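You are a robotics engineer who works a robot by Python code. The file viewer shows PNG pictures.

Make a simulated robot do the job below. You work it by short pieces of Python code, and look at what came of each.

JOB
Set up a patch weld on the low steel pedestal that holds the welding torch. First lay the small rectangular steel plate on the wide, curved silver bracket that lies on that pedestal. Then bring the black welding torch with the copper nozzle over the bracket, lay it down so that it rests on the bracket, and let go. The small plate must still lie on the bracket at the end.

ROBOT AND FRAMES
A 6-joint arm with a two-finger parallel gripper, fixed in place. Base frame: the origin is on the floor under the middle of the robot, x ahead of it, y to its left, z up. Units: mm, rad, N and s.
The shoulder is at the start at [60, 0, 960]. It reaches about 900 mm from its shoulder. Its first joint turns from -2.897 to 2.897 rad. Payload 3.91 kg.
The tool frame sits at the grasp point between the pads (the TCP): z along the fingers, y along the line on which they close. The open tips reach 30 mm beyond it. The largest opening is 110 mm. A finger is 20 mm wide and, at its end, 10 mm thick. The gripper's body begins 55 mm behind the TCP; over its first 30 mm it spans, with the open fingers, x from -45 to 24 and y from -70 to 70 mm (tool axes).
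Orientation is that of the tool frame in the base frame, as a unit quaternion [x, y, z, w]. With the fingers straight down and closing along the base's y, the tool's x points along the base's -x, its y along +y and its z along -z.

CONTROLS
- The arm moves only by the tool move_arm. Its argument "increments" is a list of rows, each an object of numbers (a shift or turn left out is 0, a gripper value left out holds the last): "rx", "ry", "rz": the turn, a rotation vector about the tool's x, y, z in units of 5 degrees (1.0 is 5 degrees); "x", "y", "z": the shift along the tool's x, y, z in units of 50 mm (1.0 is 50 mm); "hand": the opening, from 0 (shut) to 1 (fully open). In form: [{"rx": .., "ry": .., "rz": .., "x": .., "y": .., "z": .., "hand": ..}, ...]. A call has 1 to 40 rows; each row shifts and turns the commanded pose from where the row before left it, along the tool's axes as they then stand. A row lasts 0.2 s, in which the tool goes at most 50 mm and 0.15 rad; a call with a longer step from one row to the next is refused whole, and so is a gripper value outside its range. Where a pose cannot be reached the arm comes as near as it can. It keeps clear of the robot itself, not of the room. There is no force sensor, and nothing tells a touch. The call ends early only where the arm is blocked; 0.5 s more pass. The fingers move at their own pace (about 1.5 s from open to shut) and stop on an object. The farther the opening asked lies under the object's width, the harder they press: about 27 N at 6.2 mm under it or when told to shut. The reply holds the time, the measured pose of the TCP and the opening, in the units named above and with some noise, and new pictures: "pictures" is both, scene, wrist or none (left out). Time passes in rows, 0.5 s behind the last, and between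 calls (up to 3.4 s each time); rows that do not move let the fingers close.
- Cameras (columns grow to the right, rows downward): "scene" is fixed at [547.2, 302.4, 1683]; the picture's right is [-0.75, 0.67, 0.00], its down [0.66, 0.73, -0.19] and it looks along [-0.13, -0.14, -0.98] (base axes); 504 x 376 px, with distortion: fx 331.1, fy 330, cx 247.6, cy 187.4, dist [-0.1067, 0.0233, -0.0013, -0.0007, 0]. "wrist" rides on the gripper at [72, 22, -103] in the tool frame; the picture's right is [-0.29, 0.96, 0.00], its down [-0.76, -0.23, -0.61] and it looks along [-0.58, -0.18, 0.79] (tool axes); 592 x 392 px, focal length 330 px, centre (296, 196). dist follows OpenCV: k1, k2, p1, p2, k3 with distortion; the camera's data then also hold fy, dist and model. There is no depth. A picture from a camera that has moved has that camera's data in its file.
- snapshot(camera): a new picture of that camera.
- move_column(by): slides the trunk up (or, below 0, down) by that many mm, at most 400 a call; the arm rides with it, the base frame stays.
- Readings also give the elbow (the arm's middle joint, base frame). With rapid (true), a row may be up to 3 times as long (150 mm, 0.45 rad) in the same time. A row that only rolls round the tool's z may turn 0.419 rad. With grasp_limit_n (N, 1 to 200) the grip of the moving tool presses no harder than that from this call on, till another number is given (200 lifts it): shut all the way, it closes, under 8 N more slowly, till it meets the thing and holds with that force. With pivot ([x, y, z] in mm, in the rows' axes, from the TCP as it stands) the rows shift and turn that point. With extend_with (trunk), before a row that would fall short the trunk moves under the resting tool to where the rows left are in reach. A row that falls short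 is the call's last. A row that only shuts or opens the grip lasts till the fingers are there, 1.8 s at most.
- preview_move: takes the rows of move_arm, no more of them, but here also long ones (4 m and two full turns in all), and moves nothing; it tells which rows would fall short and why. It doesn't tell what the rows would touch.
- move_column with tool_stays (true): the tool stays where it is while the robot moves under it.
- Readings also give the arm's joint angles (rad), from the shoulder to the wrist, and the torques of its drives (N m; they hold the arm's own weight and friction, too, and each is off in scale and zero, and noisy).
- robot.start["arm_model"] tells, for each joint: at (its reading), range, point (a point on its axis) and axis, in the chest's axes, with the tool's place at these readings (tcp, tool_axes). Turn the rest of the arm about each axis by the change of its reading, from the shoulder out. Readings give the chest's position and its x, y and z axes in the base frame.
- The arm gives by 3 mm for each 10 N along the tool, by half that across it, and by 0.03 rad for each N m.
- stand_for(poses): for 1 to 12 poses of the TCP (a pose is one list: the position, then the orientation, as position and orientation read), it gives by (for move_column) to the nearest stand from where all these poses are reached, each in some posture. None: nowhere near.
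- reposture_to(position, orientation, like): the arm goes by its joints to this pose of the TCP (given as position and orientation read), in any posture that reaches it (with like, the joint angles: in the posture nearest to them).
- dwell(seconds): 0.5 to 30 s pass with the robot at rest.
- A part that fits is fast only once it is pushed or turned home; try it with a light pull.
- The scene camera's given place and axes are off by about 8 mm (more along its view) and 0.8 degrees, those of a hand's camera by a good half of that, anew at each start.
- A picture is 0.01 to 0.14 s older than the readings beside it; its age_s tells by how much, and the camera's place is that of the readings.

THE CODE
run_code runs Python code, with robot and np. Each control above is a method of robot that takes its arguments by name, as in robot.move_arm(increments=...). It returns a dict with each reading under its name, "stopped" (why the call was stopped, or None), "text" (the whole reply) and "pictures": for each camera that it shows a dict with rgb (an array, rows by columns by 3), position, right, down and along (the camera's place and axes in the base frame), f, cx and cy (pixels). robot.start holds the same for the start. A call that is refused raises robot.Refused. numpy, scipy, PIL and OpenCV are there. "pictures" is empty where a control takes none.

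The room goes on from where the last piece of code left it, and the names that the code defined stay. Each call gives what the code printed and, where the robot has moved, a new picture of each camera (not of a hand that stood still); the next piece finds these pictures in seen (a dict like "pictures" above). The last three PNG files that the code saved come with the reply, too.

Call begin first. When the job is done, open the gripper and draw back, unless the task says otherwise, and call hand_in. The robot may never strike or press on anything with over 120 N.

Request:
begin()

```text
The code runs in /workdir/runs/start0.
time: 0.0
position: [325.7, -8.8, 977.7]
orientation: [0.0, 1.0, 0.0, 0.0]
gripper_width: 110.1
joint angles: [0.038, -0.031, 0.0, 1.941, 0.0, 1.232, -0.04]
joint torques: [0.28, -3.73, 0.15, -6.45, 0.02, 0.04, 0.01]
elbow: [18.7, 1.0, 1322.6]
trunk travel left (down, up): [-400.0, 190.0]
chest position: [-0.4, 1.0, 960.9]
chest axes: [[1.0, 0.0002, 0.0], [-0.0002, 1.0, -0.0004], [0.0, 0.0004, 1.0]]
at 0 s; pictures: scene, wrist
```

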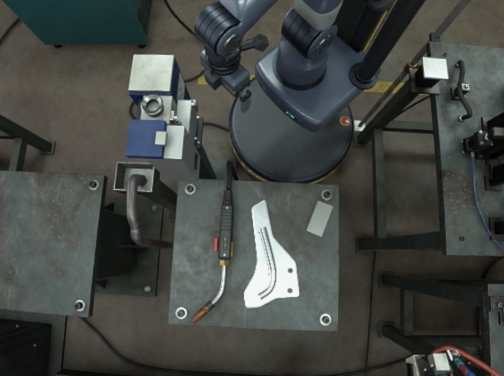

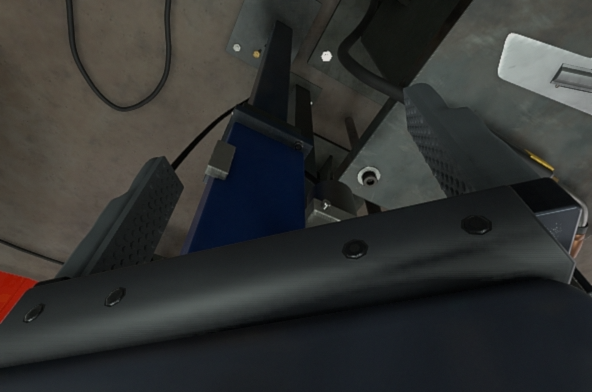

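```python
import numpy as np, cv2
from PIL import Image
st=robot.start
for k,v in st.items():
    if k!='pictures': print(k, v)
for c,p in st['pictures'].items():
    print(c,{k:(v if k!='rgb' else v.shape) for k,v in p.items()})
im=Image.fromarray(st['pictures']['scene']['rgb'])
im.resize((1512,1128),Image.LANCZOS).save('a.png')
im.crop((150,140,360,350)).resize((1260,1260),Image.LANCZOS).save('b.png')
```

```text
stopped None
text time: 0.0
position: [325.7, -8.8, 977.7]
orientation: [0.0, 1.0, 0.0, 0.0]
gripper_width: 110.1
joint angles: [0.038, -0.031, 0.0, 1.941, 0.0, 1.232, -0.04]
joint torques: [0.28, -3.73, 0.15, -6.45, 0.02, 0.04, 0.01]
elbow: [18.7, 1.0, 1322.6]
trunk travel left (down, up): [-400.0, 190.0]
chest position: [-0.4, 1.0, 960.9]
chest axes: [[1.0, 0.0002, 0.0], [-0.0002, 1.0, -0.0004], [0.0, 0.0004, 1.0]]
time 0.0
position [325.7, -8.8, 977.7]
orientation [0.0, 1.0, 0.0, 0.0]
gripper_width 110.1
joint angles [0.038, -0.031, 0.0, 1.941, 0.0, 1.232, -0.04]
joint torques [0.28, -3.73, 0.15, -6.45, 0.02, 0.04, 0.01]
elbow [18.7, 1.0, 1322.6]
trunk travel left (down, up) [-400.0, 190.0]
chest position [-0.4, 1.0, 960.9]
chest axes [[1.0, 0.0002, 0.0], [-0.0002, 1.0, -0.0004], [0.0, 0.0004, 1.0]]
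arm_model {'at': [0.0391, -0.03176, 0.0, 1.94116, 0.0, 1.23238, -0.03944], 'range': [[-2.86234, 2.86234], [-1.46608, 2.05949], [0.0, 0.0], [0.03491, 2.6529], [-2.86234, 2.86234], [-2.00713, 2.00713], [-3.00197, 3.00197]], 'point': [[60.0, -0.3, -165.5], [60.0, -0.4, 0.2], [56.5, -0.3, 109.3], [18.4, 1.1, 363.0], [109.8, -2.5, 299.0], [325.1, -10.9, 223.1], [325.1, -10.9, 153.1]], 'axis': [[0.0, 0.0004, -1.0], [0.0391, 0.9992, 0.0004], [0.0, 0.0, 0.0], [0.0391, 0.9992, 0.0004], [0.9425, -0.0368, -0.3321], [0.0391, 0.9992, 0.0005], [-0.0001, 0.0005, -1.0]], 'slides': [False, False, False, False, False, False, False], 'tcp': [325.1, -10.8, 18.1], 'tool_axes': [[-1.0, -0.0003, 0.0001], [-0.0003, 1.0, 0.0005], [-0.0001, 0.0005, -1.0]]}
scene {'position': array([ 547.2,  302.4, 1683. ]), 'right': array([-0.7451,  0.6669,  0.    ]), 'down': array([ 0.6551,  0.7319, -0.1875]), 'along': array([-0.1251, -0.1397, -0.9823]), 'f': 331.1, 'cx': 247.6, 'cy': 187.4, 'fy': 330.0, 'dist': array([-0.1067,  0.0233, -0.0013, -0.0007,  0.    ]), 'model': 'radial', 'age_s': 0.044, 'rgb': (376, 504, 3)}
wrist {'position': array([ 254.1,   12.6, 1080.4]), 'right': array([2.894e-01, 9.572e-01, 4.000e-04]), 'down': array([ 0.7602, -0.23  ,  0.6077]), 'along': array([ 0.5818, -0.1756, -0.7941]), 'f': 329.8, 'cx': 296.0, 'cy': 196.0, 'age_s': 0.024, 'rgb': (392, 592, 3)}
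at 0 s; pictures: a.png, b.png
```

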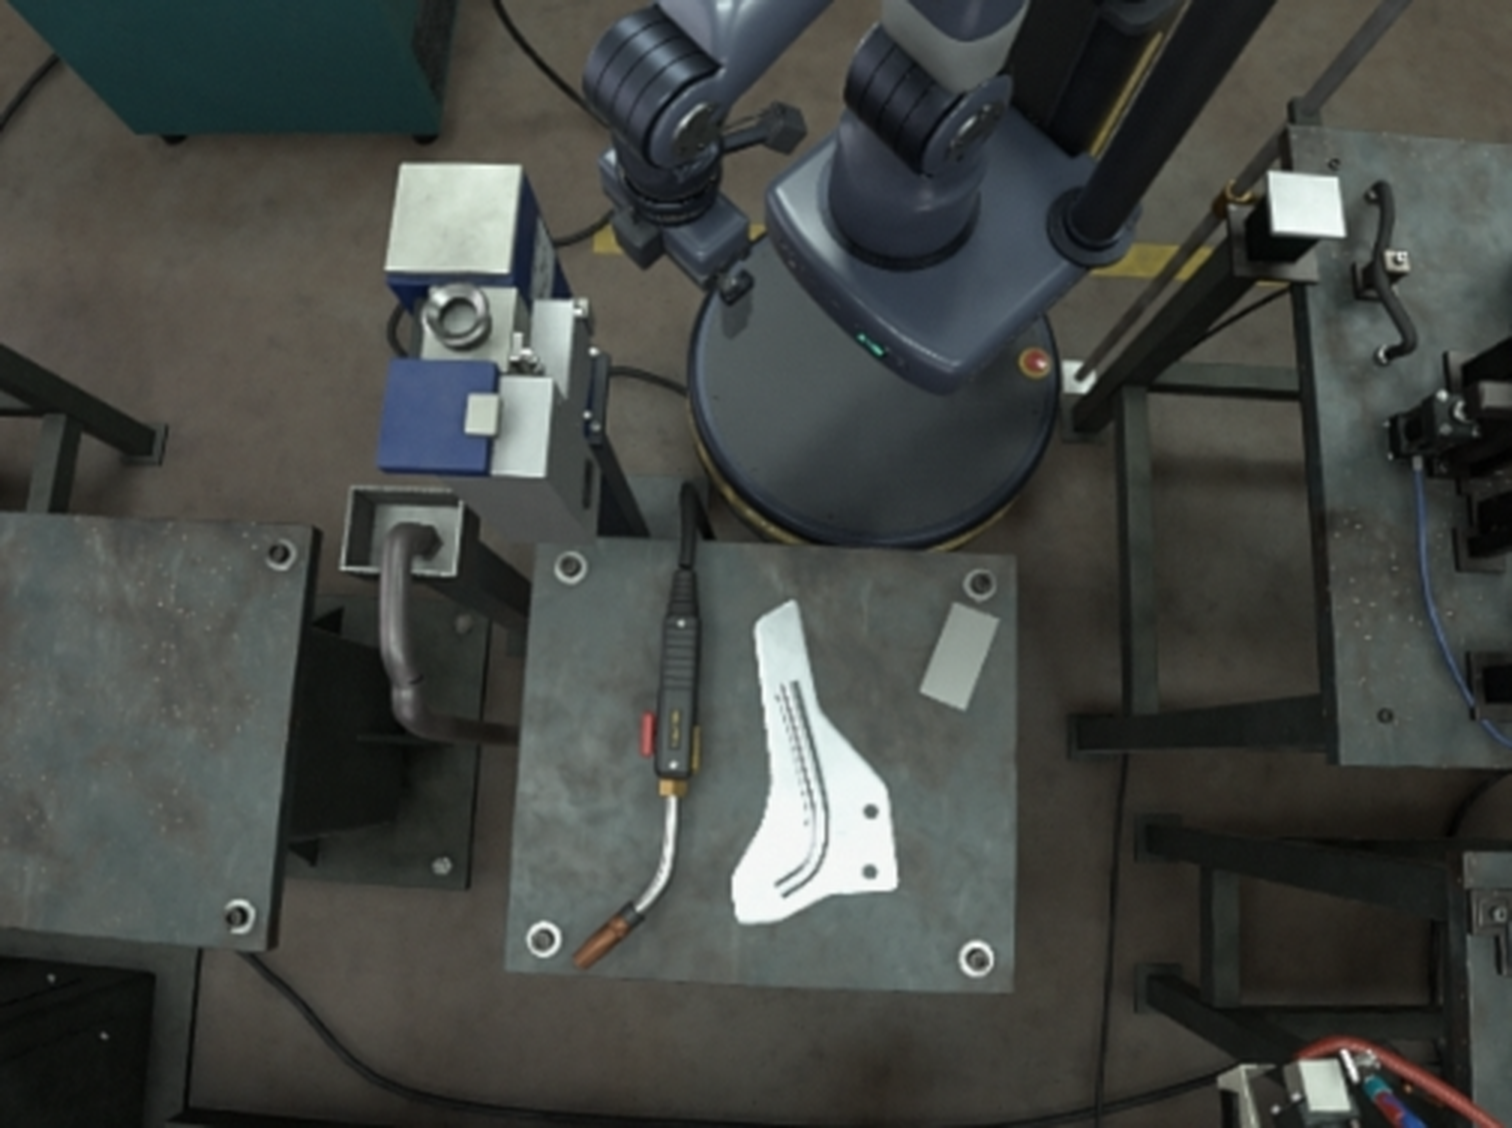

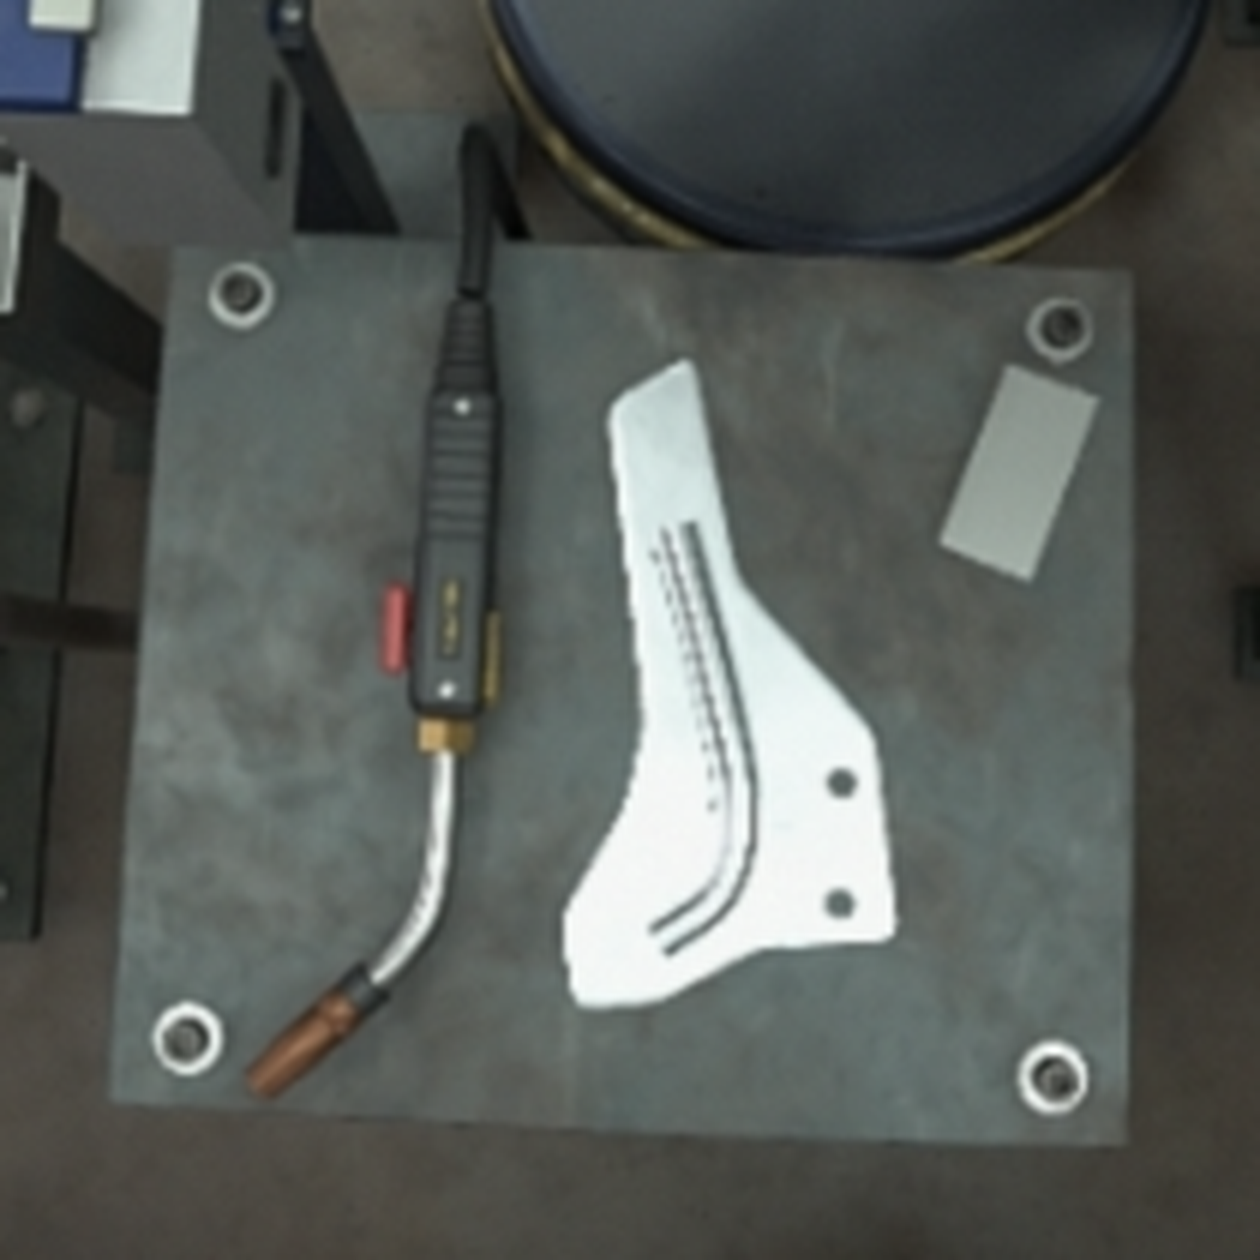

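```python
from scipy.spatial.transform import Rotation as Rot
def ray(p,u,v):
    f=p['f']; fy=p.get('fy',f)
    if 'dist' in p:
        K=np.array([[f,0,p['cx']],[0,fy,p['cy']],[0,0,1]])
        x,y=cv2.undistortPoints(np.array([[[u,v]]],float),K,np.array(p['dist'],float))[0,0]
    else:
        x=(u-p['cx'])/f; y=(v-p['cy'])/fy
    d=x*np.array(p['right'])+y*np.array(p['down'])+np.array(p['along'])
    return np.array(p['position'],float), d/np.linalg.norm(d)
def hit(p,u,v,z):
    o,d=ray(p,u,v); return o+d*(z-o[2])/d[2]
def tri(obs):
    A=np.zeros((3,3));b=np.zeros(3);rs=[]
    for p,u,v in obs:
        o,d=ray(p,u,v);M=np.eye(3)-np.outer(d,d);A+=M;b+=M@o;rs.append((o,M))
    X=np.linalg.solve(A,b)
    return X,[round(float(np.linalg.norm(M@(X-o))),1) for o,M in rs]
def proj(p,X):
    d=np.array(X,float)-p['position']
    x=d@p['right']/(d@p['along']); y=d@p['down']/(d@p['along'])
    if 'dist' in p:
        k1,k2,p1,p2,k3=p['dist'];r2=x*x+y*y;c=1+k1*r2+k2*r2*r2+k3*r2**3
        x,y=x*c+2*p1*x*y+p2*(r2+2*x*x), y*c+p1*(r2+2*y*y)+2*p2*x*y
    return np.array([p['cx']+p['f']*x,p['cy']+p.get('fy',p['f'])*y])
S0=st['pictures']['scene'];W0=st['pictures']['wrist']
np.set_printoptions(precision=1,suppress=True)
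print(tri([(S0,189.8,188.7),(W0,369,176)]))
print(tri([(S0,264.3,199.7),(W0,498,76)]))
print(tri([(S0,251.5,207.5),(W0,510,34)]))
Image.fromarray(W0['rgb']).resize((1480,980),Image.LANCZOS).save('a.png')
```

```text
(array([555.7,  38.5, 662. ]), [0.7, 0.7])
(array([422.4, 211. , 701.2]), [18.2, 18.2])
(array([431.1, 224.1, 640.1]), [22.0, 22.0])
at 0 s; pictures: a.png
```

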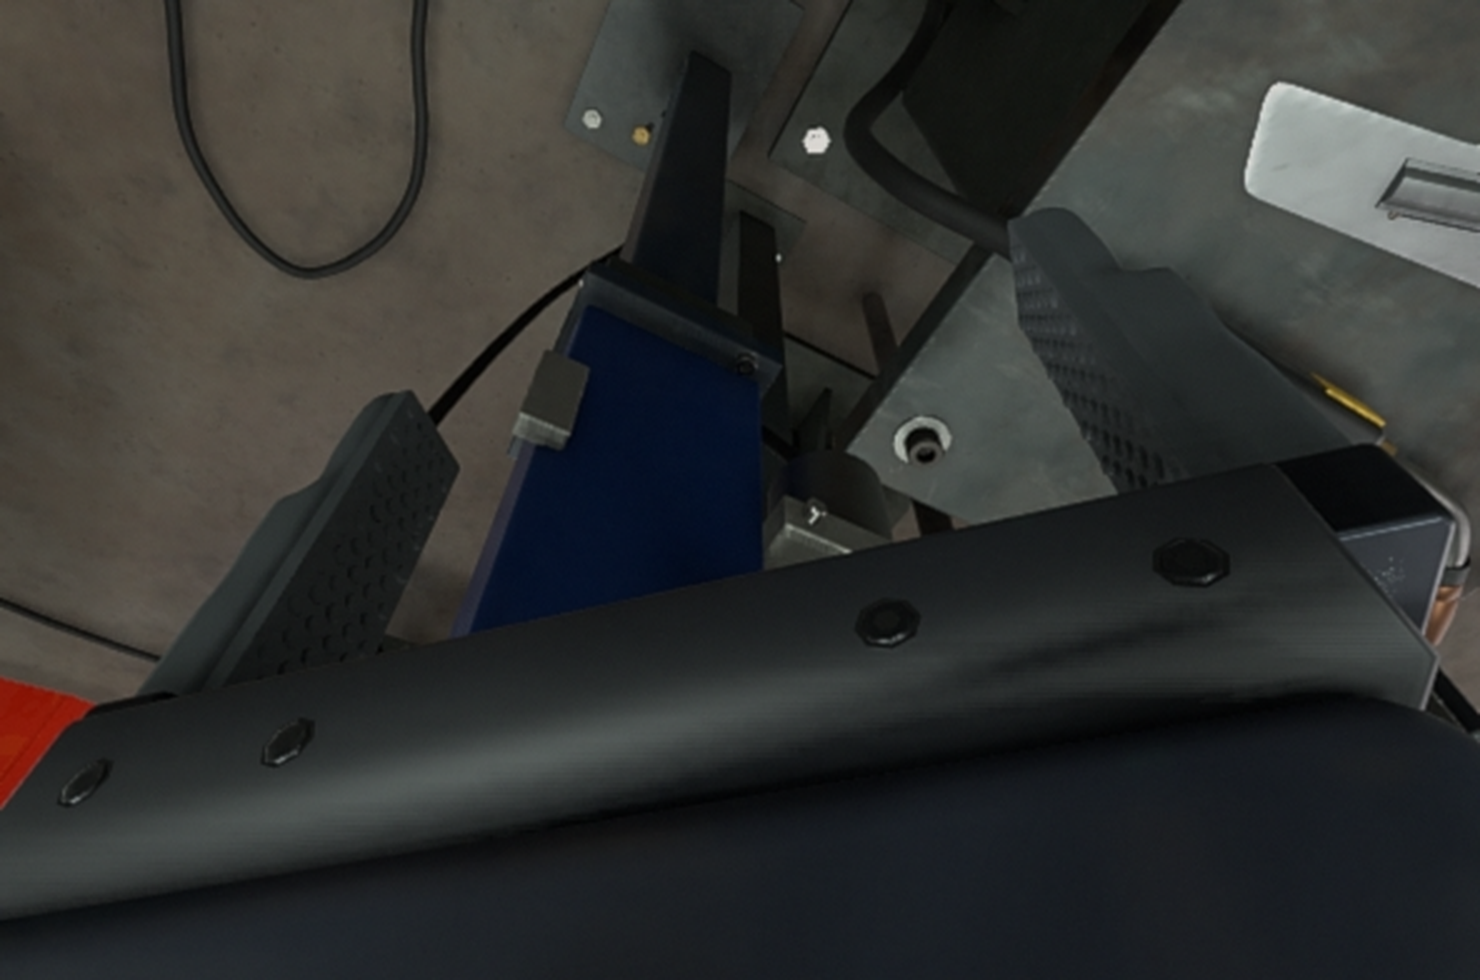

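```python
print(tri([(S0,264.3,199.7),(W0,510,34)]))
print(tri([(S0,251.5,207.5),(W0,498,76)]))
def sb(u,v): return (150+(u+.5)/6-.5,140+(v+.5)/6-.5)
for n,(u,v) in dict(c1=(175,245),c2=(1133,270),c3=(1127,1143),c4=(110,1100),p1=(1008,366),p2=(1099,398),p3=(1031,581),p4=(940,543),b1=(688,358),b2=(610,408),b3=(565,915),b4=(580,1003),b5=(893,938),b6=(872,730),h0=(468,298),h1=(462,405),h2=(447,690),n0=(445,750),noz=(260,1087),cab=(475,130)).items():
    print(n,hit(S0,*sb(u,v),655))
print(tri([(S0,161,138),(W0,221,158)]))
```

```text
(array([404.4, 222.4, 668.4]), [1.2, 1.2])
(array([450.8, 213.5, 667.2]), [0.5, 0.5])
c1 [564.6  -7.  655. ]
c2 [194.1 342.8 655. ]
c3 [507.2 662.2 655. ]
c4 [871.4 306.5 655. ]
p1 [280.2 335.1 655. ]
p2 [256.1 379.7 655. ]
p3 [349.3 424.5 655. ]
p4 [370.9 378.4 655. ]
b1 [402.7 219.4 655. ]
b2 [450.8 211.8 655. ]
b3 [639.8 388.7 655. ]
b4 [663.1 426.1 655. ]
b5 [525.1 507.8 655. ]
b6 [462.3 424.5 655. ]
h0 [467.4 118.5 655. ]
h1 [507.2 159.2 655. ]
h2 [609.9 264.7 655. ]
n0 [630.6 286.8 655. ]
noz [810.2 351.1 655. ]
cab [404.2  51.9 655. ]
(array([ 514.9, -207.1,  552.4]), [4.1, 4.1])
at 0 s; pictures: none, as the robot has not moved
```

```python
R0=np.diag([-1.,1,-1])
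def Ryaw(deg): return Rot.from_euler('z',deg,degrees=True).as_matrix()@R0
last=dict(st)
cmd=dict(p=np.array(st['position'],float),R=Rot.from_quat(st['orientation']).as_matrix())
def meas(r=None):
    r=r or last
    return np.array(r['position'],float),Rot.from_quat(r['orientation']).as_matrix()
def rows_to(p0,Ra,p1,Rb,step=25.,astep=0.1,hand=None,ease=True):
    rv=Rot.from_matrix(Ra.T@Rb).as_rotvec()
    d=np.linalg.norm(p1-p0);a=np.linalg.norm(rv)
    n=max(1,int(np.ceil(max(d/step,a/astep))))
    if ease and n>=3:
        w=np.array([.35,.7]+[1]*(n-2)+[.7,.35])
    else: w=np.ones(n)
    s=np.concatenate([[0],np.cumsum(w)/w.sum()])
    rows=[]
    for i in range(len(w)):
        Ri=Ra@Rot.from_rotvec(rv*s[i]).as_matrix()
        ds=s[i+1]-s[i]
        t=Ri.T@((p1-p0)*ds)/50; r=np.degrees(rv*ds)/5
        row=dict(x=float(t[0]),y=float(t[1]),z=float(t[2]),rx=float(r[0]),ry=float(r[1]),rz=float(r[2]))
        if hand is not None: row['hand']=float(hand)
        rows.append(row)
    return rows
def show(r):
    p,R=meas(r)
    print('t',r['time'],'pos',p,'err',p-cmd['p'],'rot err deg',np.degrees(Rot.from_matrix(R@cmd['R'].T).as_rotvec()),'w',r['gripper_width'],'stopped',r['stopped'])
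    print('   q',r['joint angles'],'tau',r['joint torques'],'chest z',r['chest position'][2])
def go(p=None,R=None,step=25.,astep=0.1,hand=None,pictures=None,quiet=False,**kw):
    global last
    p=cmd['p'].copy() if p is None else np.array(p,float)
    R=cmd['R'].copy() if R is None else R
    rows=rows_to(cmd['p'],cmd['R'],p,R,step,astep,hand)
    for i in range(0,len(rows),40):
        a=dict(increments=rows[i:i+40],**kw)
        if pictures and i+40>=len(rows): a['pictures']=pictures
        last=robot.move_arm(**a)
        if last['stopped']: break
    cmd['p'],cmd['R']=p,R
    if not quiet or last['stopped']: show(last)
    if last['stopped']:
        print(last['text']); cmd['p'],cmd['R']=meas()
        raise RuntimeError('stopped')
    return last
def prev(p,R):
    print(robot.preview_move(increments=rows_to(cmd['p'],cmd['R'],np.array(p,float),R,45,0.14))['text'])
def snap(c='wrist'):
    return robot.snapshot(camera=c)['pictures'][c]
def save(p,name,box=None,s=2.5):
    im=Image.fromarray(p['rgb'])
    if box: im=im.crop(box)
    im.resize((int(im.width*s),int(im.height*s)),Image.BICUBIC).save(name)
prev([400,300,980],Ryaw(45))
go([340,150,985],Ryaw(25))
go([400,300,960],Ryaw(55))
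W1=snap(); save(W1,'a.png')
```

```text
every row is in reach
t 2.8 pos [339.6 147.8 984. ] err [-0.4 -2.2 -1. ] rot err deg [-0.1  0.1 -0. ] w 110.1 stopped None
   q [-0.487, 0.103, 0.0, 1.791, -0.002, 1.25, 0.052] tau [0.64, -5.78, 0.21, -6.78, 0.03, 0.12, 0.02] chest z 960.9
t 5.3 pos [399.4 298.6 959.4] err [-0.6 -1.4 -0.6] rot err deg [-0.1  0.1 -0.1] w 110.1 stopped None
   q [-0.721, 0.478, 0.0, 1.407, 0.0, 1.258, -0.239] tau [0.11, -11.07, 0.18, -6.32, -0.15, 0.08, 0.05] chest z 961.3
at 5 s; pictures: scene, wrist, a.png
```

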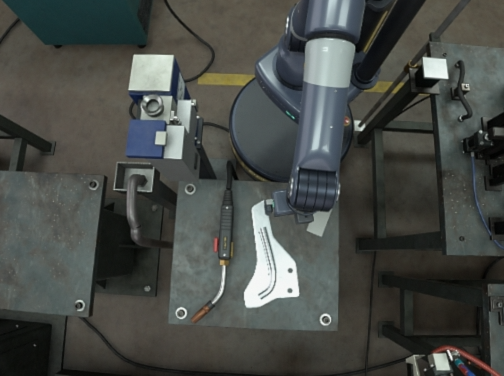

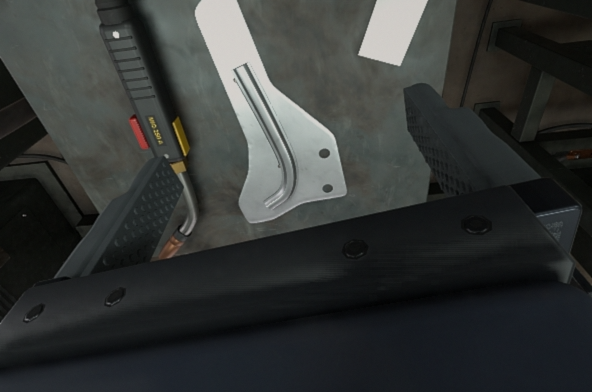

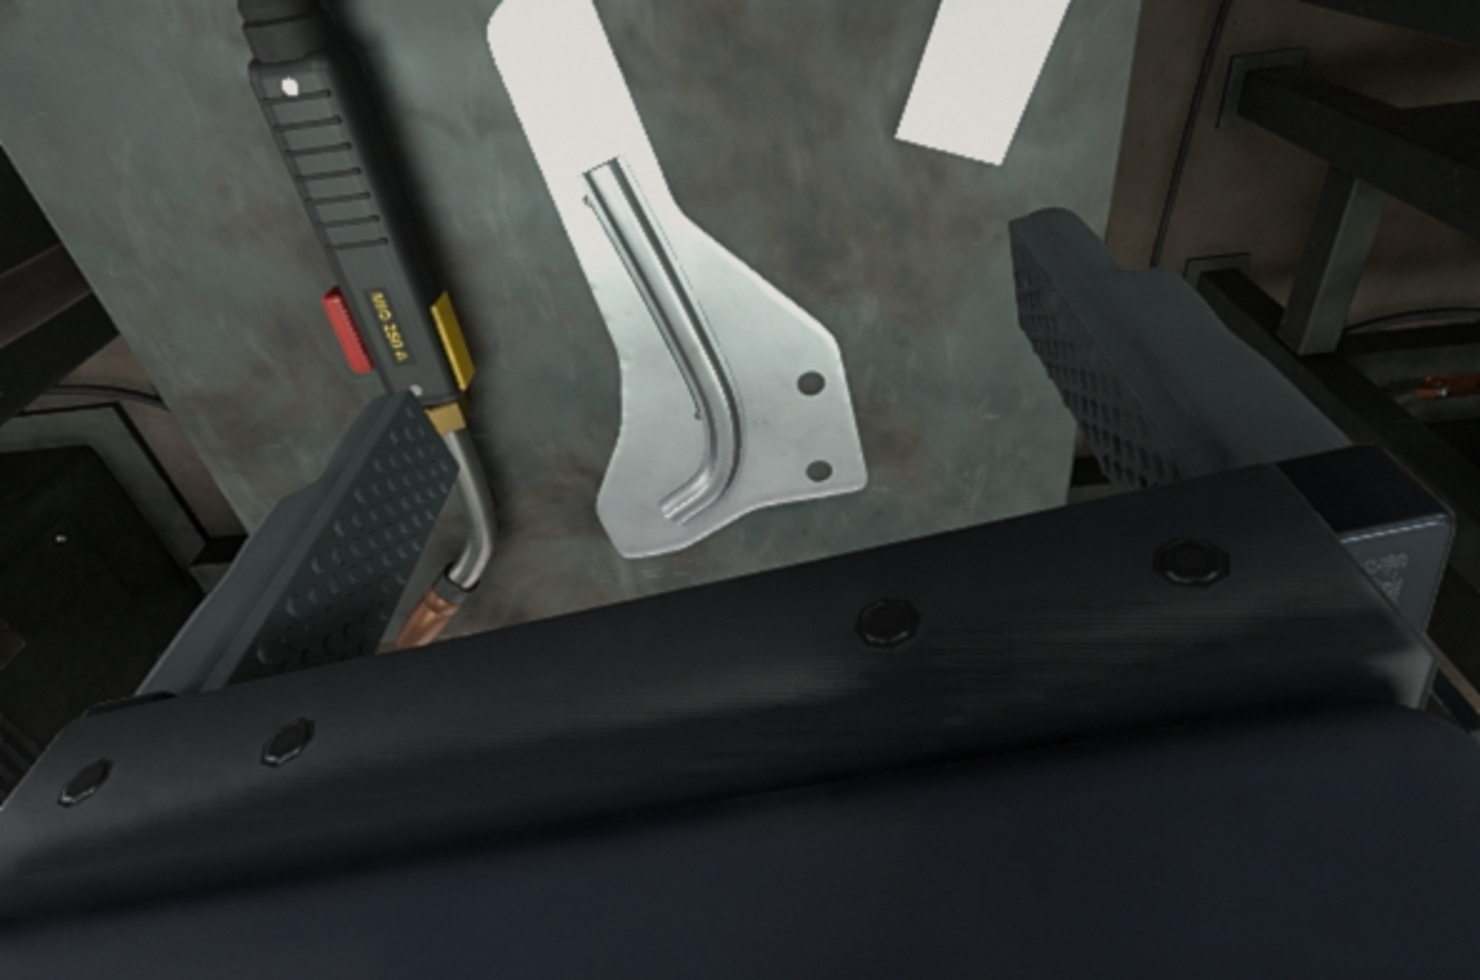

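```python
go([270,350,850],Ryaw(25))
W2=snap(); save(W2,'a.png',(0,0,592,280))
go([300,372,760],Ryaw(25))
W3=snap(); save(W3,'b.png',(0,0,592,280))
go([470,370,790],Ryaw(45))
W4=snap(); save(W4,'c.png',(0,0,592,280))
```

```text
t 7.6 pos [269.2 348.5 850.3] err [-0.8 -1.5  0.3] rot err deg [-0.2  0.1  0.1] w 110.1 stopped None
   q [-1.03, 0.539, 0.0, 1.702, -0.005, 0.902, 0.593] tau [0.66, -10.49, 0.22, -4.91, 0.16, -0.03, 0.01] chest z 961.3
t 9.2 pos [299.7 369.3 759.4] err [-0.3 -2.7 -0.6] rot err deg [-0.4  0.   0.3] w 110.1 stopped None
   q [-0.997, 0.796, 0.0, 1.618, -0.003, 0.731, 0.56] tau [-0.12, -12.13, 0.2, -4.18, -0.04, -0.05, 0.05] chest z 961.4
t 12.0 pos [469.  367.7 790.9] err [-1.  -2.3  0.9] rot err deg [-0.   0.1 -0.1] w 110.1 stopped None
   q [-0.731, 0.949, 0.0, 1.168, 0.0, 1.026, -0.052] tau [0.28, -15.47, 0.2, -5.99, 0.0, 0.08, 0.07] chest z 961.3
at 12 s; pictures: scene, wrist, a.png, b.png, c.png
```

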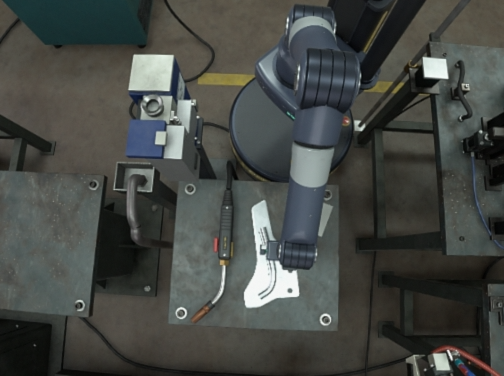

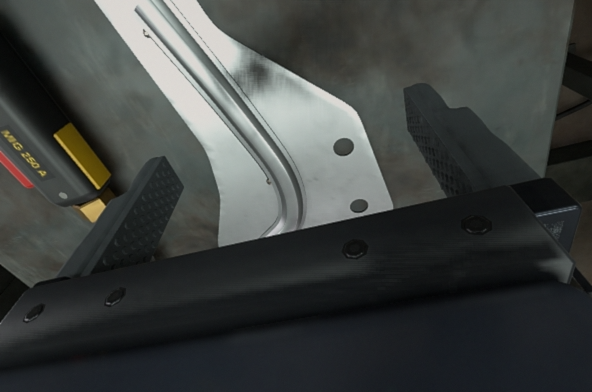

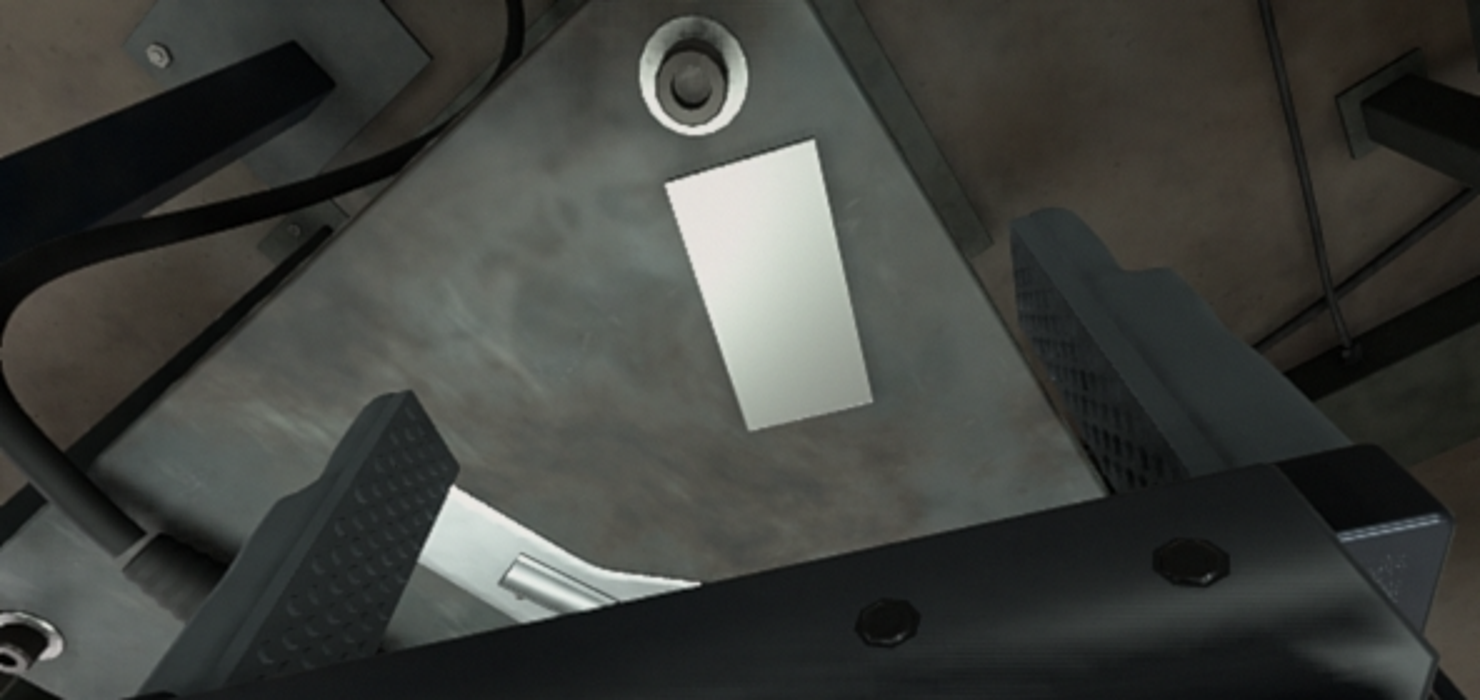

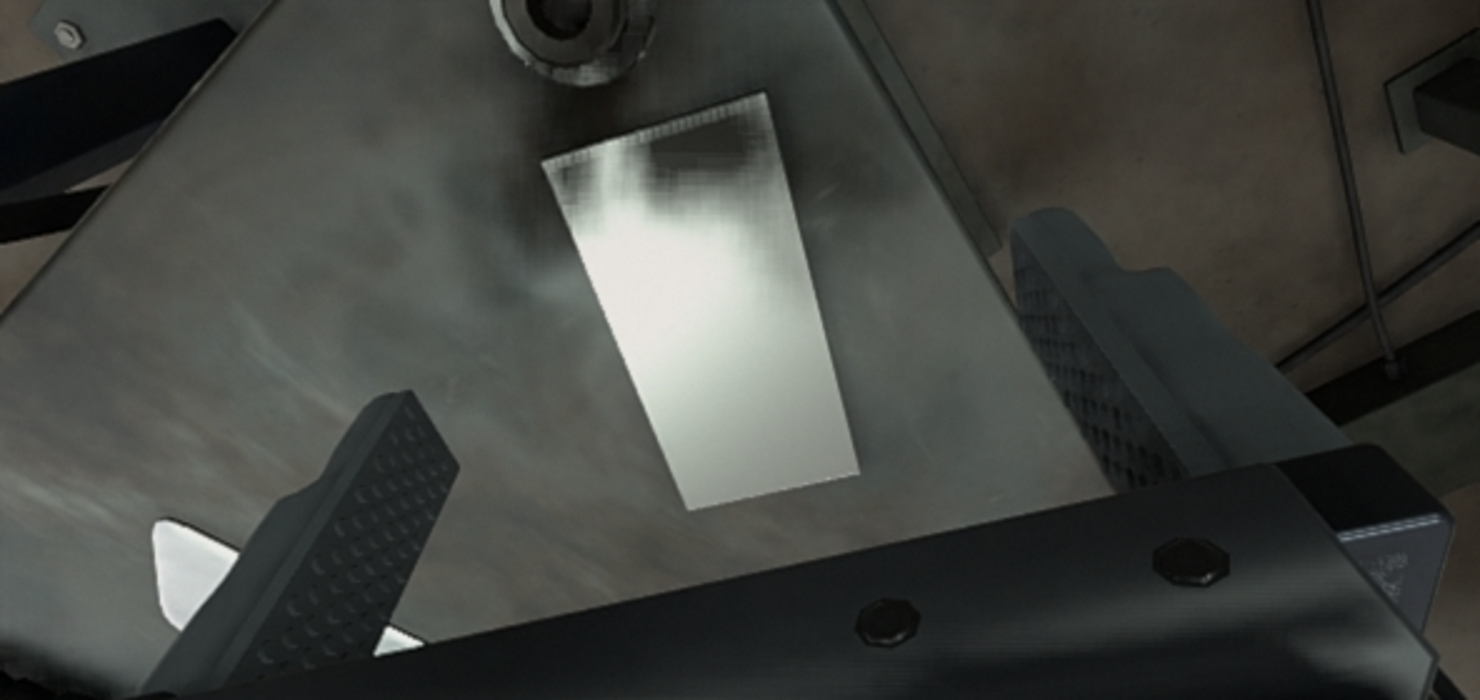

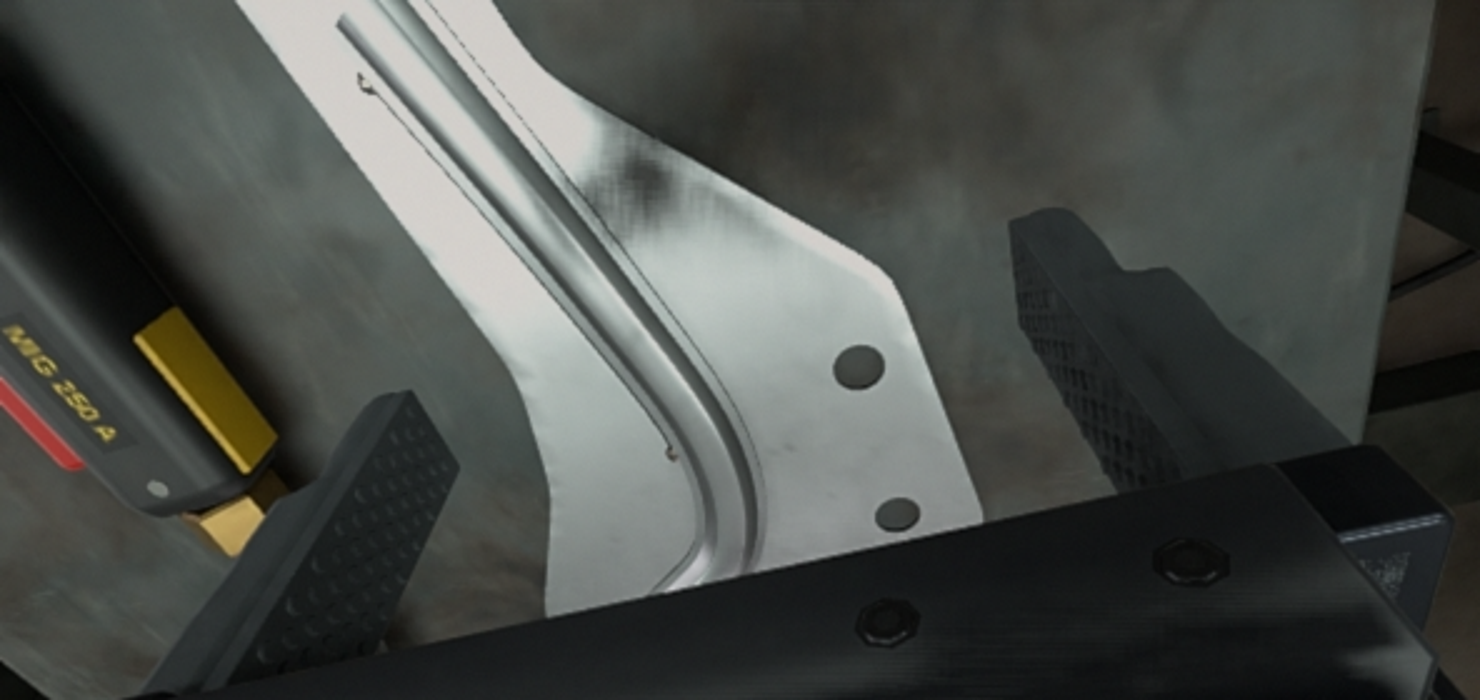

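```python
go([490,350,790],Ryaw(135),astep=0.14)
W5=snap(); save(W5,'a.png',(0,0,592,280))
go([330,370,770],Ryaw(115))
W6=snap(); save(W6,'b.png',(0,0,592,280))
go([330,380,780],Ryaw(195),astep=0.14)
W7=snap(); save(W7,'c.png',(0,0,592,280))
```

```text
t 15.1 pos [490.1 348.5 790.8] err [ 0.1 -1.5  0.8] rot err deg [-0.1  0.3  0.2] w 110.1 stopped None
   q [-0.681, 0.956, 0.0, 1.154, 0.002, 1.037, -1.679] tau [0.44, -15.04, 0.11, -6.06, -0.08, 0.06, 0.05] chest z 961.3
t 17.4 pos [328.  367.7 770. ] err [-2.  -2.3  0. ] rot err deg [-0.2 -0.1  0.3] w 110.1 stopped None
   q [-0.941, 0.796, 0.0, 1.564, -0.005, 0.78, -1.068] tau [0.88, -12.55, 0.1, -4.88, 0.15, 0.08, -0.01] chest z 961.3
t 20.1 pos [328.  377.8 780.6] err [-2.  -2.2  0.6] rot err deg [-0.4  0.1 -0.1] w 110.1 stopped None
   q [-0.951, 0.792, 0.0, 1.527, -0.002, 0.826, -2.45] tau [-0.17, -13.17, 0.06, -4.92, -0.07, 0.08, 0.06] chest z 961.3
at 20 s; pictures: scene, wrist, a.png, b.png, c.png
```

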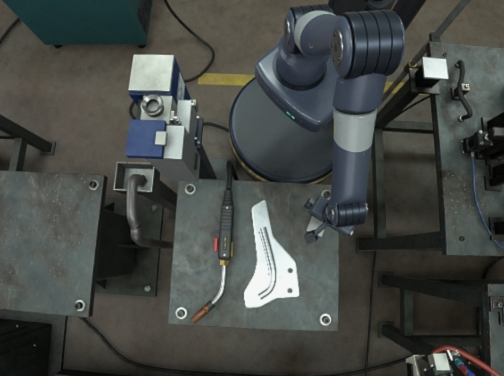

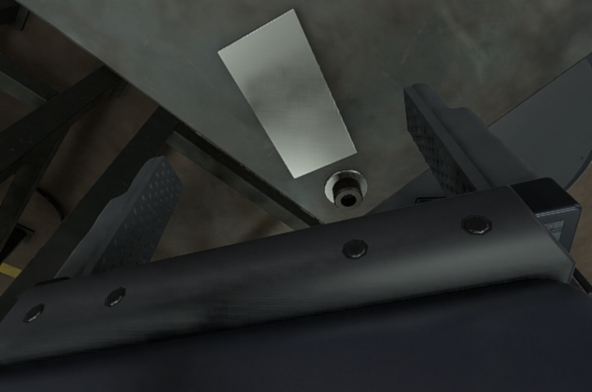

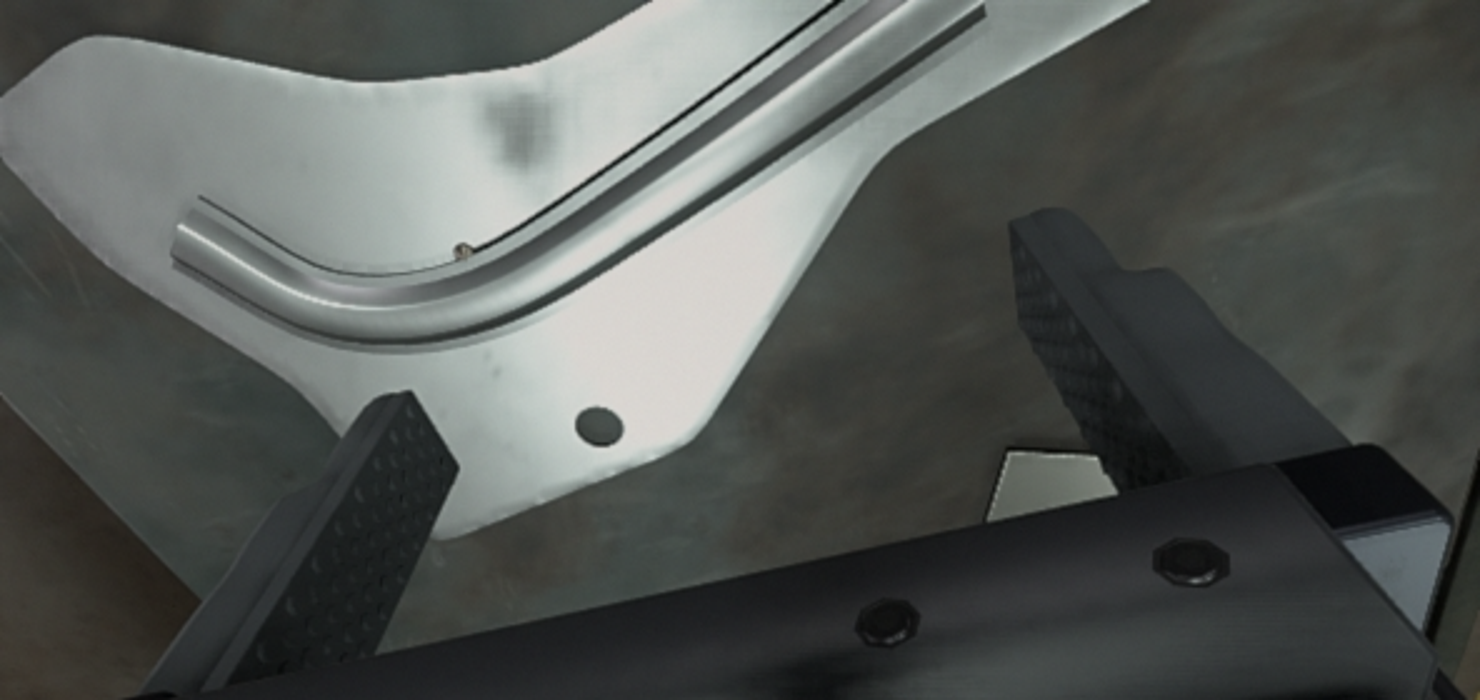

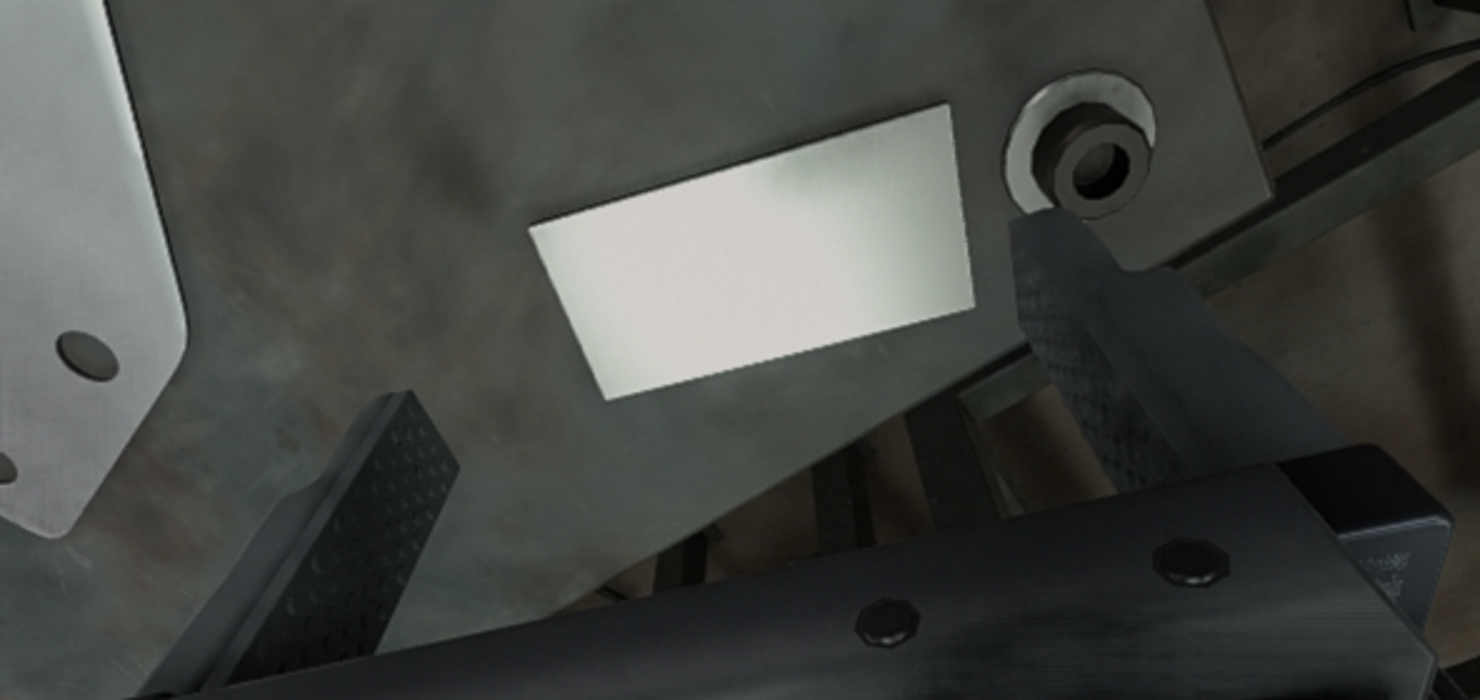

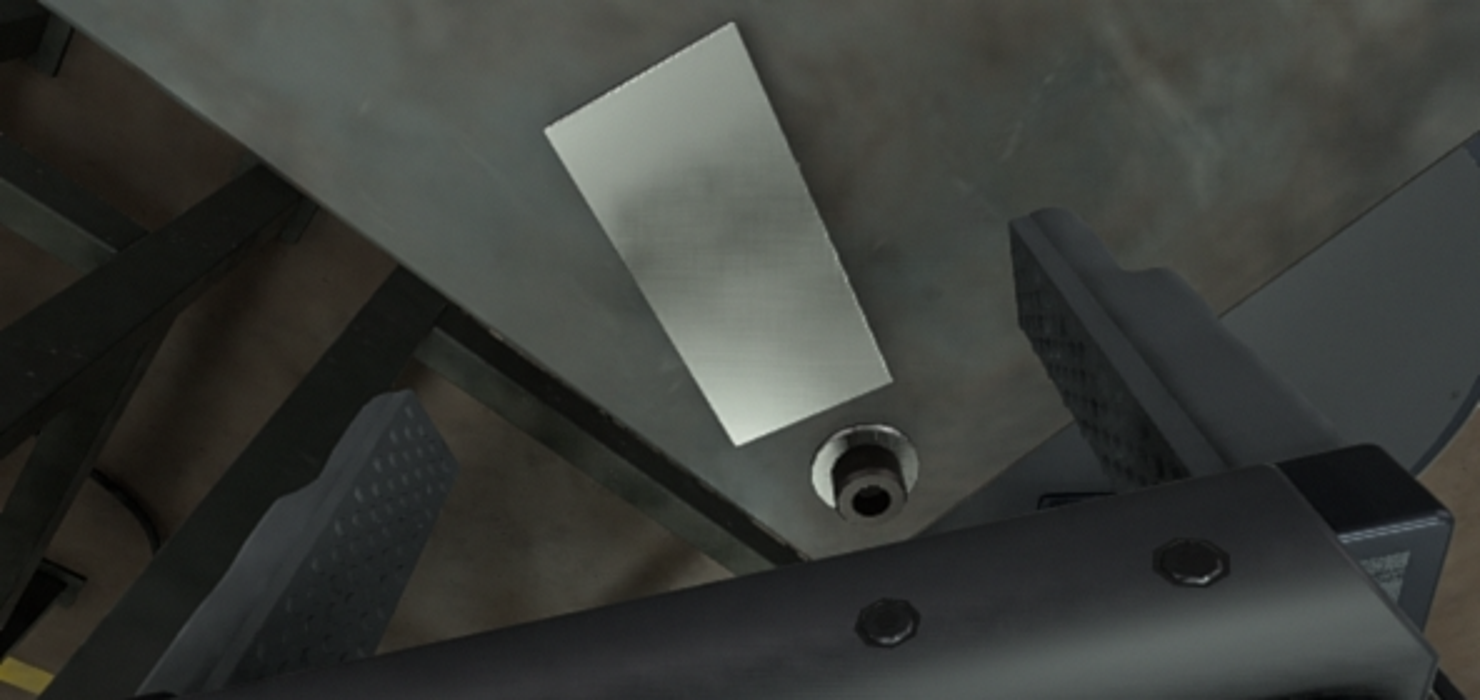

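```python
from scipy.optimize import least_squares
# nominal camera in tool frame from start data
p0_,R0_=np.array(st['position']),Rot.from_quat(st['orientation']).as_matrix()
def camR(p): return np.array([p['right'],p['down'],p['along']]).T
Rc_t=R0_.T@camR(W0); tc_t=R0_.T@(W0['position']-p0_)
print(tc_t); 
def corr(p,c):
    q=dict(p); Rc=camR(p); Rt=Rc@Rc_t.T
    q['position']=p['position']+Rt@c[:3]
    Rn=Rc@Rot.from_rotvec(np.radians(c[3:6])).as_matrix()
    q['right'],q['down'],q['along']=Rn.T
    return q
obs={
'p1':[(W2,665,184),(W3,542,162),(W6,948,104),(W7,892,380)],
'p2':[(W2,815,140),(W3,765,93),(W6,974,307),(W7,737,446)],
'p3':[(W1,1001,165),(W2,873,401),(W3,860,473),(W6,608,401),(W7,545,131),(W5,1008,451)],
'p4':[(W1,895,137),(W2,750,431),(W3,689,510),(W6,529,229),(W7,734,23)],
'h1':[(W1,811,383),(W4,858.5,367),(W5,599.5,426),(W6,87.5,356)],
'h2':[(W1,819,470),(W4,897,514)],
'tk2':[(W1,697,414),(W4,672,454),(W5,463,252)],
}
tips=[((10,-55,30),410,390),((-10,-55,30),459,467),((10,55,30),1009,222),((-10,55,30),1020,325)]
Wt=dict(position=tc_t,right=Rc_t[:,0],down=Rc_t[:,1],along=Rc_t[:,2],f=W0['f'],cx=296,cy=196)
for X,U,V in tips: print(proj(Wt,X)*2.5,U,V)
def fit(obs,wt=0):
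    names=list(obs)
    x0=np.concatenate([np.zeros(6)]+[tri([(p,U/2.5,V/2.5) for p,U,V in obs[n]])[0] for n in names])
    def res(x):
        r=list(x[:3]/3)+list(x[3:6]/0.4)
        for i,n in enumerate(names):
            for p,U,V in obs[n]:
                r+=list((proj(corr(p,x[:6]),x[6+3*i:9+3*i])-np.array([U,V])/2.5)/0.8)
        if wt:
            for X,U,V in tips: r+=list(wt*(proj(corr(Wt,x[:6]),X)-np.array([U,V])/2.5))
        return np.array(r)
    s=least_squares(res,x0)
    print('cal',s.x[:3],s.x[3:6].round(2).tolist(),'rms',np.sqrt(np.mean(s.fun[6:]**2)), 'sd',np.sqrt(np.diag(np.linalg.inv(s.jac.T@s.jac)))[:9])
    P={n:s.x[6+3*i:9+3*i] for i,n in enumerate(names)}
    for n in names: print(n,P[n])
    return s.x[:6],P
cal,P=fit(obs)
for X,U,V in tips: print(proj(corr(Wt,cal),X)*2.5,U,V)
print([np.linalg.norm(P[a]-P[b]) for a,b in [('p1','p2'),('p2','p3'),('p3','p4'),('p4','p1')]])
cal2,P2=fit(obs,0.5)
for X,U,V in tips: print(proj(corr(Wt,cal2),X)*2.5,U,V)
```

```text
[  71.6   21.4 -102.7]
[444.8 403.4] 410 390
[494.2 484.9] 459 467
[1044.3  236.9] 1009 222
[1052.6  342.2] 1020 325
cal [-3.  10.3 -0.7] [-0.36, -2.19, 2.73] rms 6.396807560698406 sd [0.6 0.6 3.  0.1 0.1 0.1 0.3 0.3 3.1]
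p1 [281.2 331.  678.7]
p2 [263.2 377.4 679.1]
p3 [358.5 413.1 670.4]
p4 [375.4 367.9 679.4]
h1 [497.1 420.3 677.6]
h2 [558.1 479.5 646.5]
tk2 [548.2 385.5 677.5]
[421.4 413.8] 410 390
[477.  491.3] 459 467
[999.8 215.2] 1009 222
[1018.7  320.8] 1020 325
[np.float64(49.78486634819318), np.float64(102.17362068638663), np.float64(49.06189696395582), np.float64(101.16175072287233)]
cal [-3.4 10.1 -1.7] [-0.36, -2.06, 2.43] rms 6.078001933870735 sd [0.6 0.5 0.9 0.1 0.1 0.1 0.3 0.3 1.1]
p1 [281.6 331.  680.5]
p2 [263.4 377.1 680.9]
p3 [358.1 413.2 672. ]
p4 [375.1 368.2 681.2]
h1 [496.5 420.8 679.2]
h2 [556.2 478.8 650.1]
tk2 [547.7 385.9 679.6]
[421.4 407.3] 410 390
[476.3 485.2] 459 467
[998.9 212. ] 1009 222
[1017.1  317.6] 1020 325
at 20 s; pictures: none, as the robot has not moved
```

```python
obs['p3']=obs['p3'][:-1]; obs['p4'].append((W5,1008,451))
cal,P=fit(obs)
for n in obs: print(n,[(proj(corr(p,cal),P[n])-np.array([U,V])/2.5).round(1).tolist() for p,U,V in obs[n]])
for X,U,V in tips: print(proj(corr(Wt,cal),X)*2.5,U,V)
print([np.linalg.norm(P[a]-P[b]) for a,b in [('p1','p2'),('p2','p3'),('p3','p4'),('p4','p1')]])
cal2,P2=fit(obs,0.5)
for X,U,V in tips: print(proj(corr(Wt,cal2),X)*2.5,U,V)
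```

```text
cal [-2.2  6.7 -0.3] [-0.56, -0.24, -0.55] rms 0.5473637860695074 sd [0.6 0.6 3.  0.1 0.1 0.1 0.3 0.3 3.1]
p1 [284.4 329.6 680.2]
p2 [263.3 374.4 680.6]
p3 [353.6 416.3 681.2]
p4 [374.8 371.7 680.6]
h1 [491.5 425.  680.4]
h2 [538.1 473.1 669.1]
tk2 [545.1 390.2 681.2]
p1 [[-0.5, 0.3], [0.6, 0.2], [0.4, -0.5], [-0.3, 0.2]]
p2 [[-0.9, 0.2], [0.3, 0.1], [0.7, -0.2], [-0.8, -0.2]]
p3 [[-0.5, -0.4], [-0.4, 0.6], [0.2, -0.2], [-0.1, -0.5], [-0.7, 0.5]]
p4 [[-0.1, 0.1], [-0.7, 0.1], [0.3, -0.1], [0.1, -0.3], [-0.7, -0.3], [0.8, 0.0]]
h1 [[-0.3, -0.3], [0.2, 1.1], [0.5, -0.1], [0.3, -0.2]]
h2 [[-0.4, -0.1], [0.2, 0.0]]
tk2 [[0.4, 0.3], [0.3, 0.6], [0.5, -0.6]]
[412.2 390.6] 410 390
[463.5 472.5] 459 467
[1008.4  228.5] 1009 222
[1018.8  334.7] 1020 325
[np.float64(49.56379871113793), np.float64(99.5071585694581), np.float64(49.44707751516384), np.float64(99.77167225459726)]
cal [-2.7  6.5 -1.1] [-0.48, -0.23, -0.51] rms 0.5868950766806745 sd [0.6 0.5 0.9 0.1 0.1 0.1 0.3 0.3 1.1]
p1 [284.4 329.7 681.5]
p2 [263.5 374.5 681.9]
p3 [353.5 416.2 682.4]
p4 [374.7 371.7 681.7]
h1 [491.5 425.1 681.1]
h2 [536.4 471.3 673. ]
tk2 [544.9 390.1 682.3]
[412.9 387.2] 410 390
[464.1 469.3] 459 467
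[1007.6  224.4] 1009 222
[1018.2  330.7] 1020 325
at 20 s; pictures: none, as the robot has not moved
```

```python
cal=cal2; P=P2
def C(p): return corr(p,cal)
go([330,380,830],Ryaw(195))
go([400,330,830],Ryaw(45),astep=0.14)
go([500,250,790],Ryaw(-45),astep=0.14)
W8=snap(); save(W8,'a.png',(0,0,592,280))
go([480,370,780],Ryaw(-45))
W9=snap(); save(W9,'b.png',(0,0,592,280))
go([470,330,900],Ryaw(-45))
W10=snap(); save(W10,'c.png',(0,0,592,280))
```

```text
t 21.0 pos [328.4 379.4 831.5] err [-1.6 -0.6  1.5] rot err deg [-0.2  0.1 -0.2] w 110.1 stopped None
   q [-0.953, 0.695, 0.0, 1.508, -0.002, 0.942, -2.447] tau [0.48, -12.05, 0.17, -5.55, 0.01, 0.02, 0.02] chest z 961.3
t 25.4 pos [397.5 327.  830. ] err [-2.5 -3.   0. ] rot err deg [-0.1  0.1  0. ] w 110.1 stopped None
   q [-0.768, 0.71, 0.0, 1.48, 0.002, 0.951, -0.019] tau [0.43, -12.27, 0.24, -5.75, -0.02, 0.03, 0.05] chest z 961.3
t 28.7 pos [499.3 248.3 789.3] err [-0.7 -1.7 -0.7] rot err deg [ 0.3  0.  -0. ] w 110.1 stopped None
   q [-0.51, 0.85, 0.0, 1.37, 0.005, 0.92, 1.292] tau [-0.39, -13.66, 0.19, -5.59, -0.09, 0.07, 0.0] chest z 961.3
t 30.4 pos [479.2 368.3 781.1] err [-0.8 -1.7  1.1] rot err deg [0.  0.  0.1] w 110.1 stopped None
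   q [-0.719, 0.983, 0.0, 1.138, 0.002, 1.021, 1.501] tau [0.37, -15.54, -0.06, -5.43, 0.2, -0.07, 0.01] chest z 961.3
t 32.4 pos [469.1 328.5 899.1] err [-0.9 -1.5 -0.9] rot err deg [0.1 0.2 0.1] w 110.1 stopped None
   q [-0.674, 0.726, 0.0, 1.206, 0.002, 1.21, 1.456] tau [0.38, -13.49, 0.22, -6.75, 0.01, 0.08, 0.02] chest z 961.3
at 32 s; pictures: scene, wrist, a.png, b.png, c.png
```

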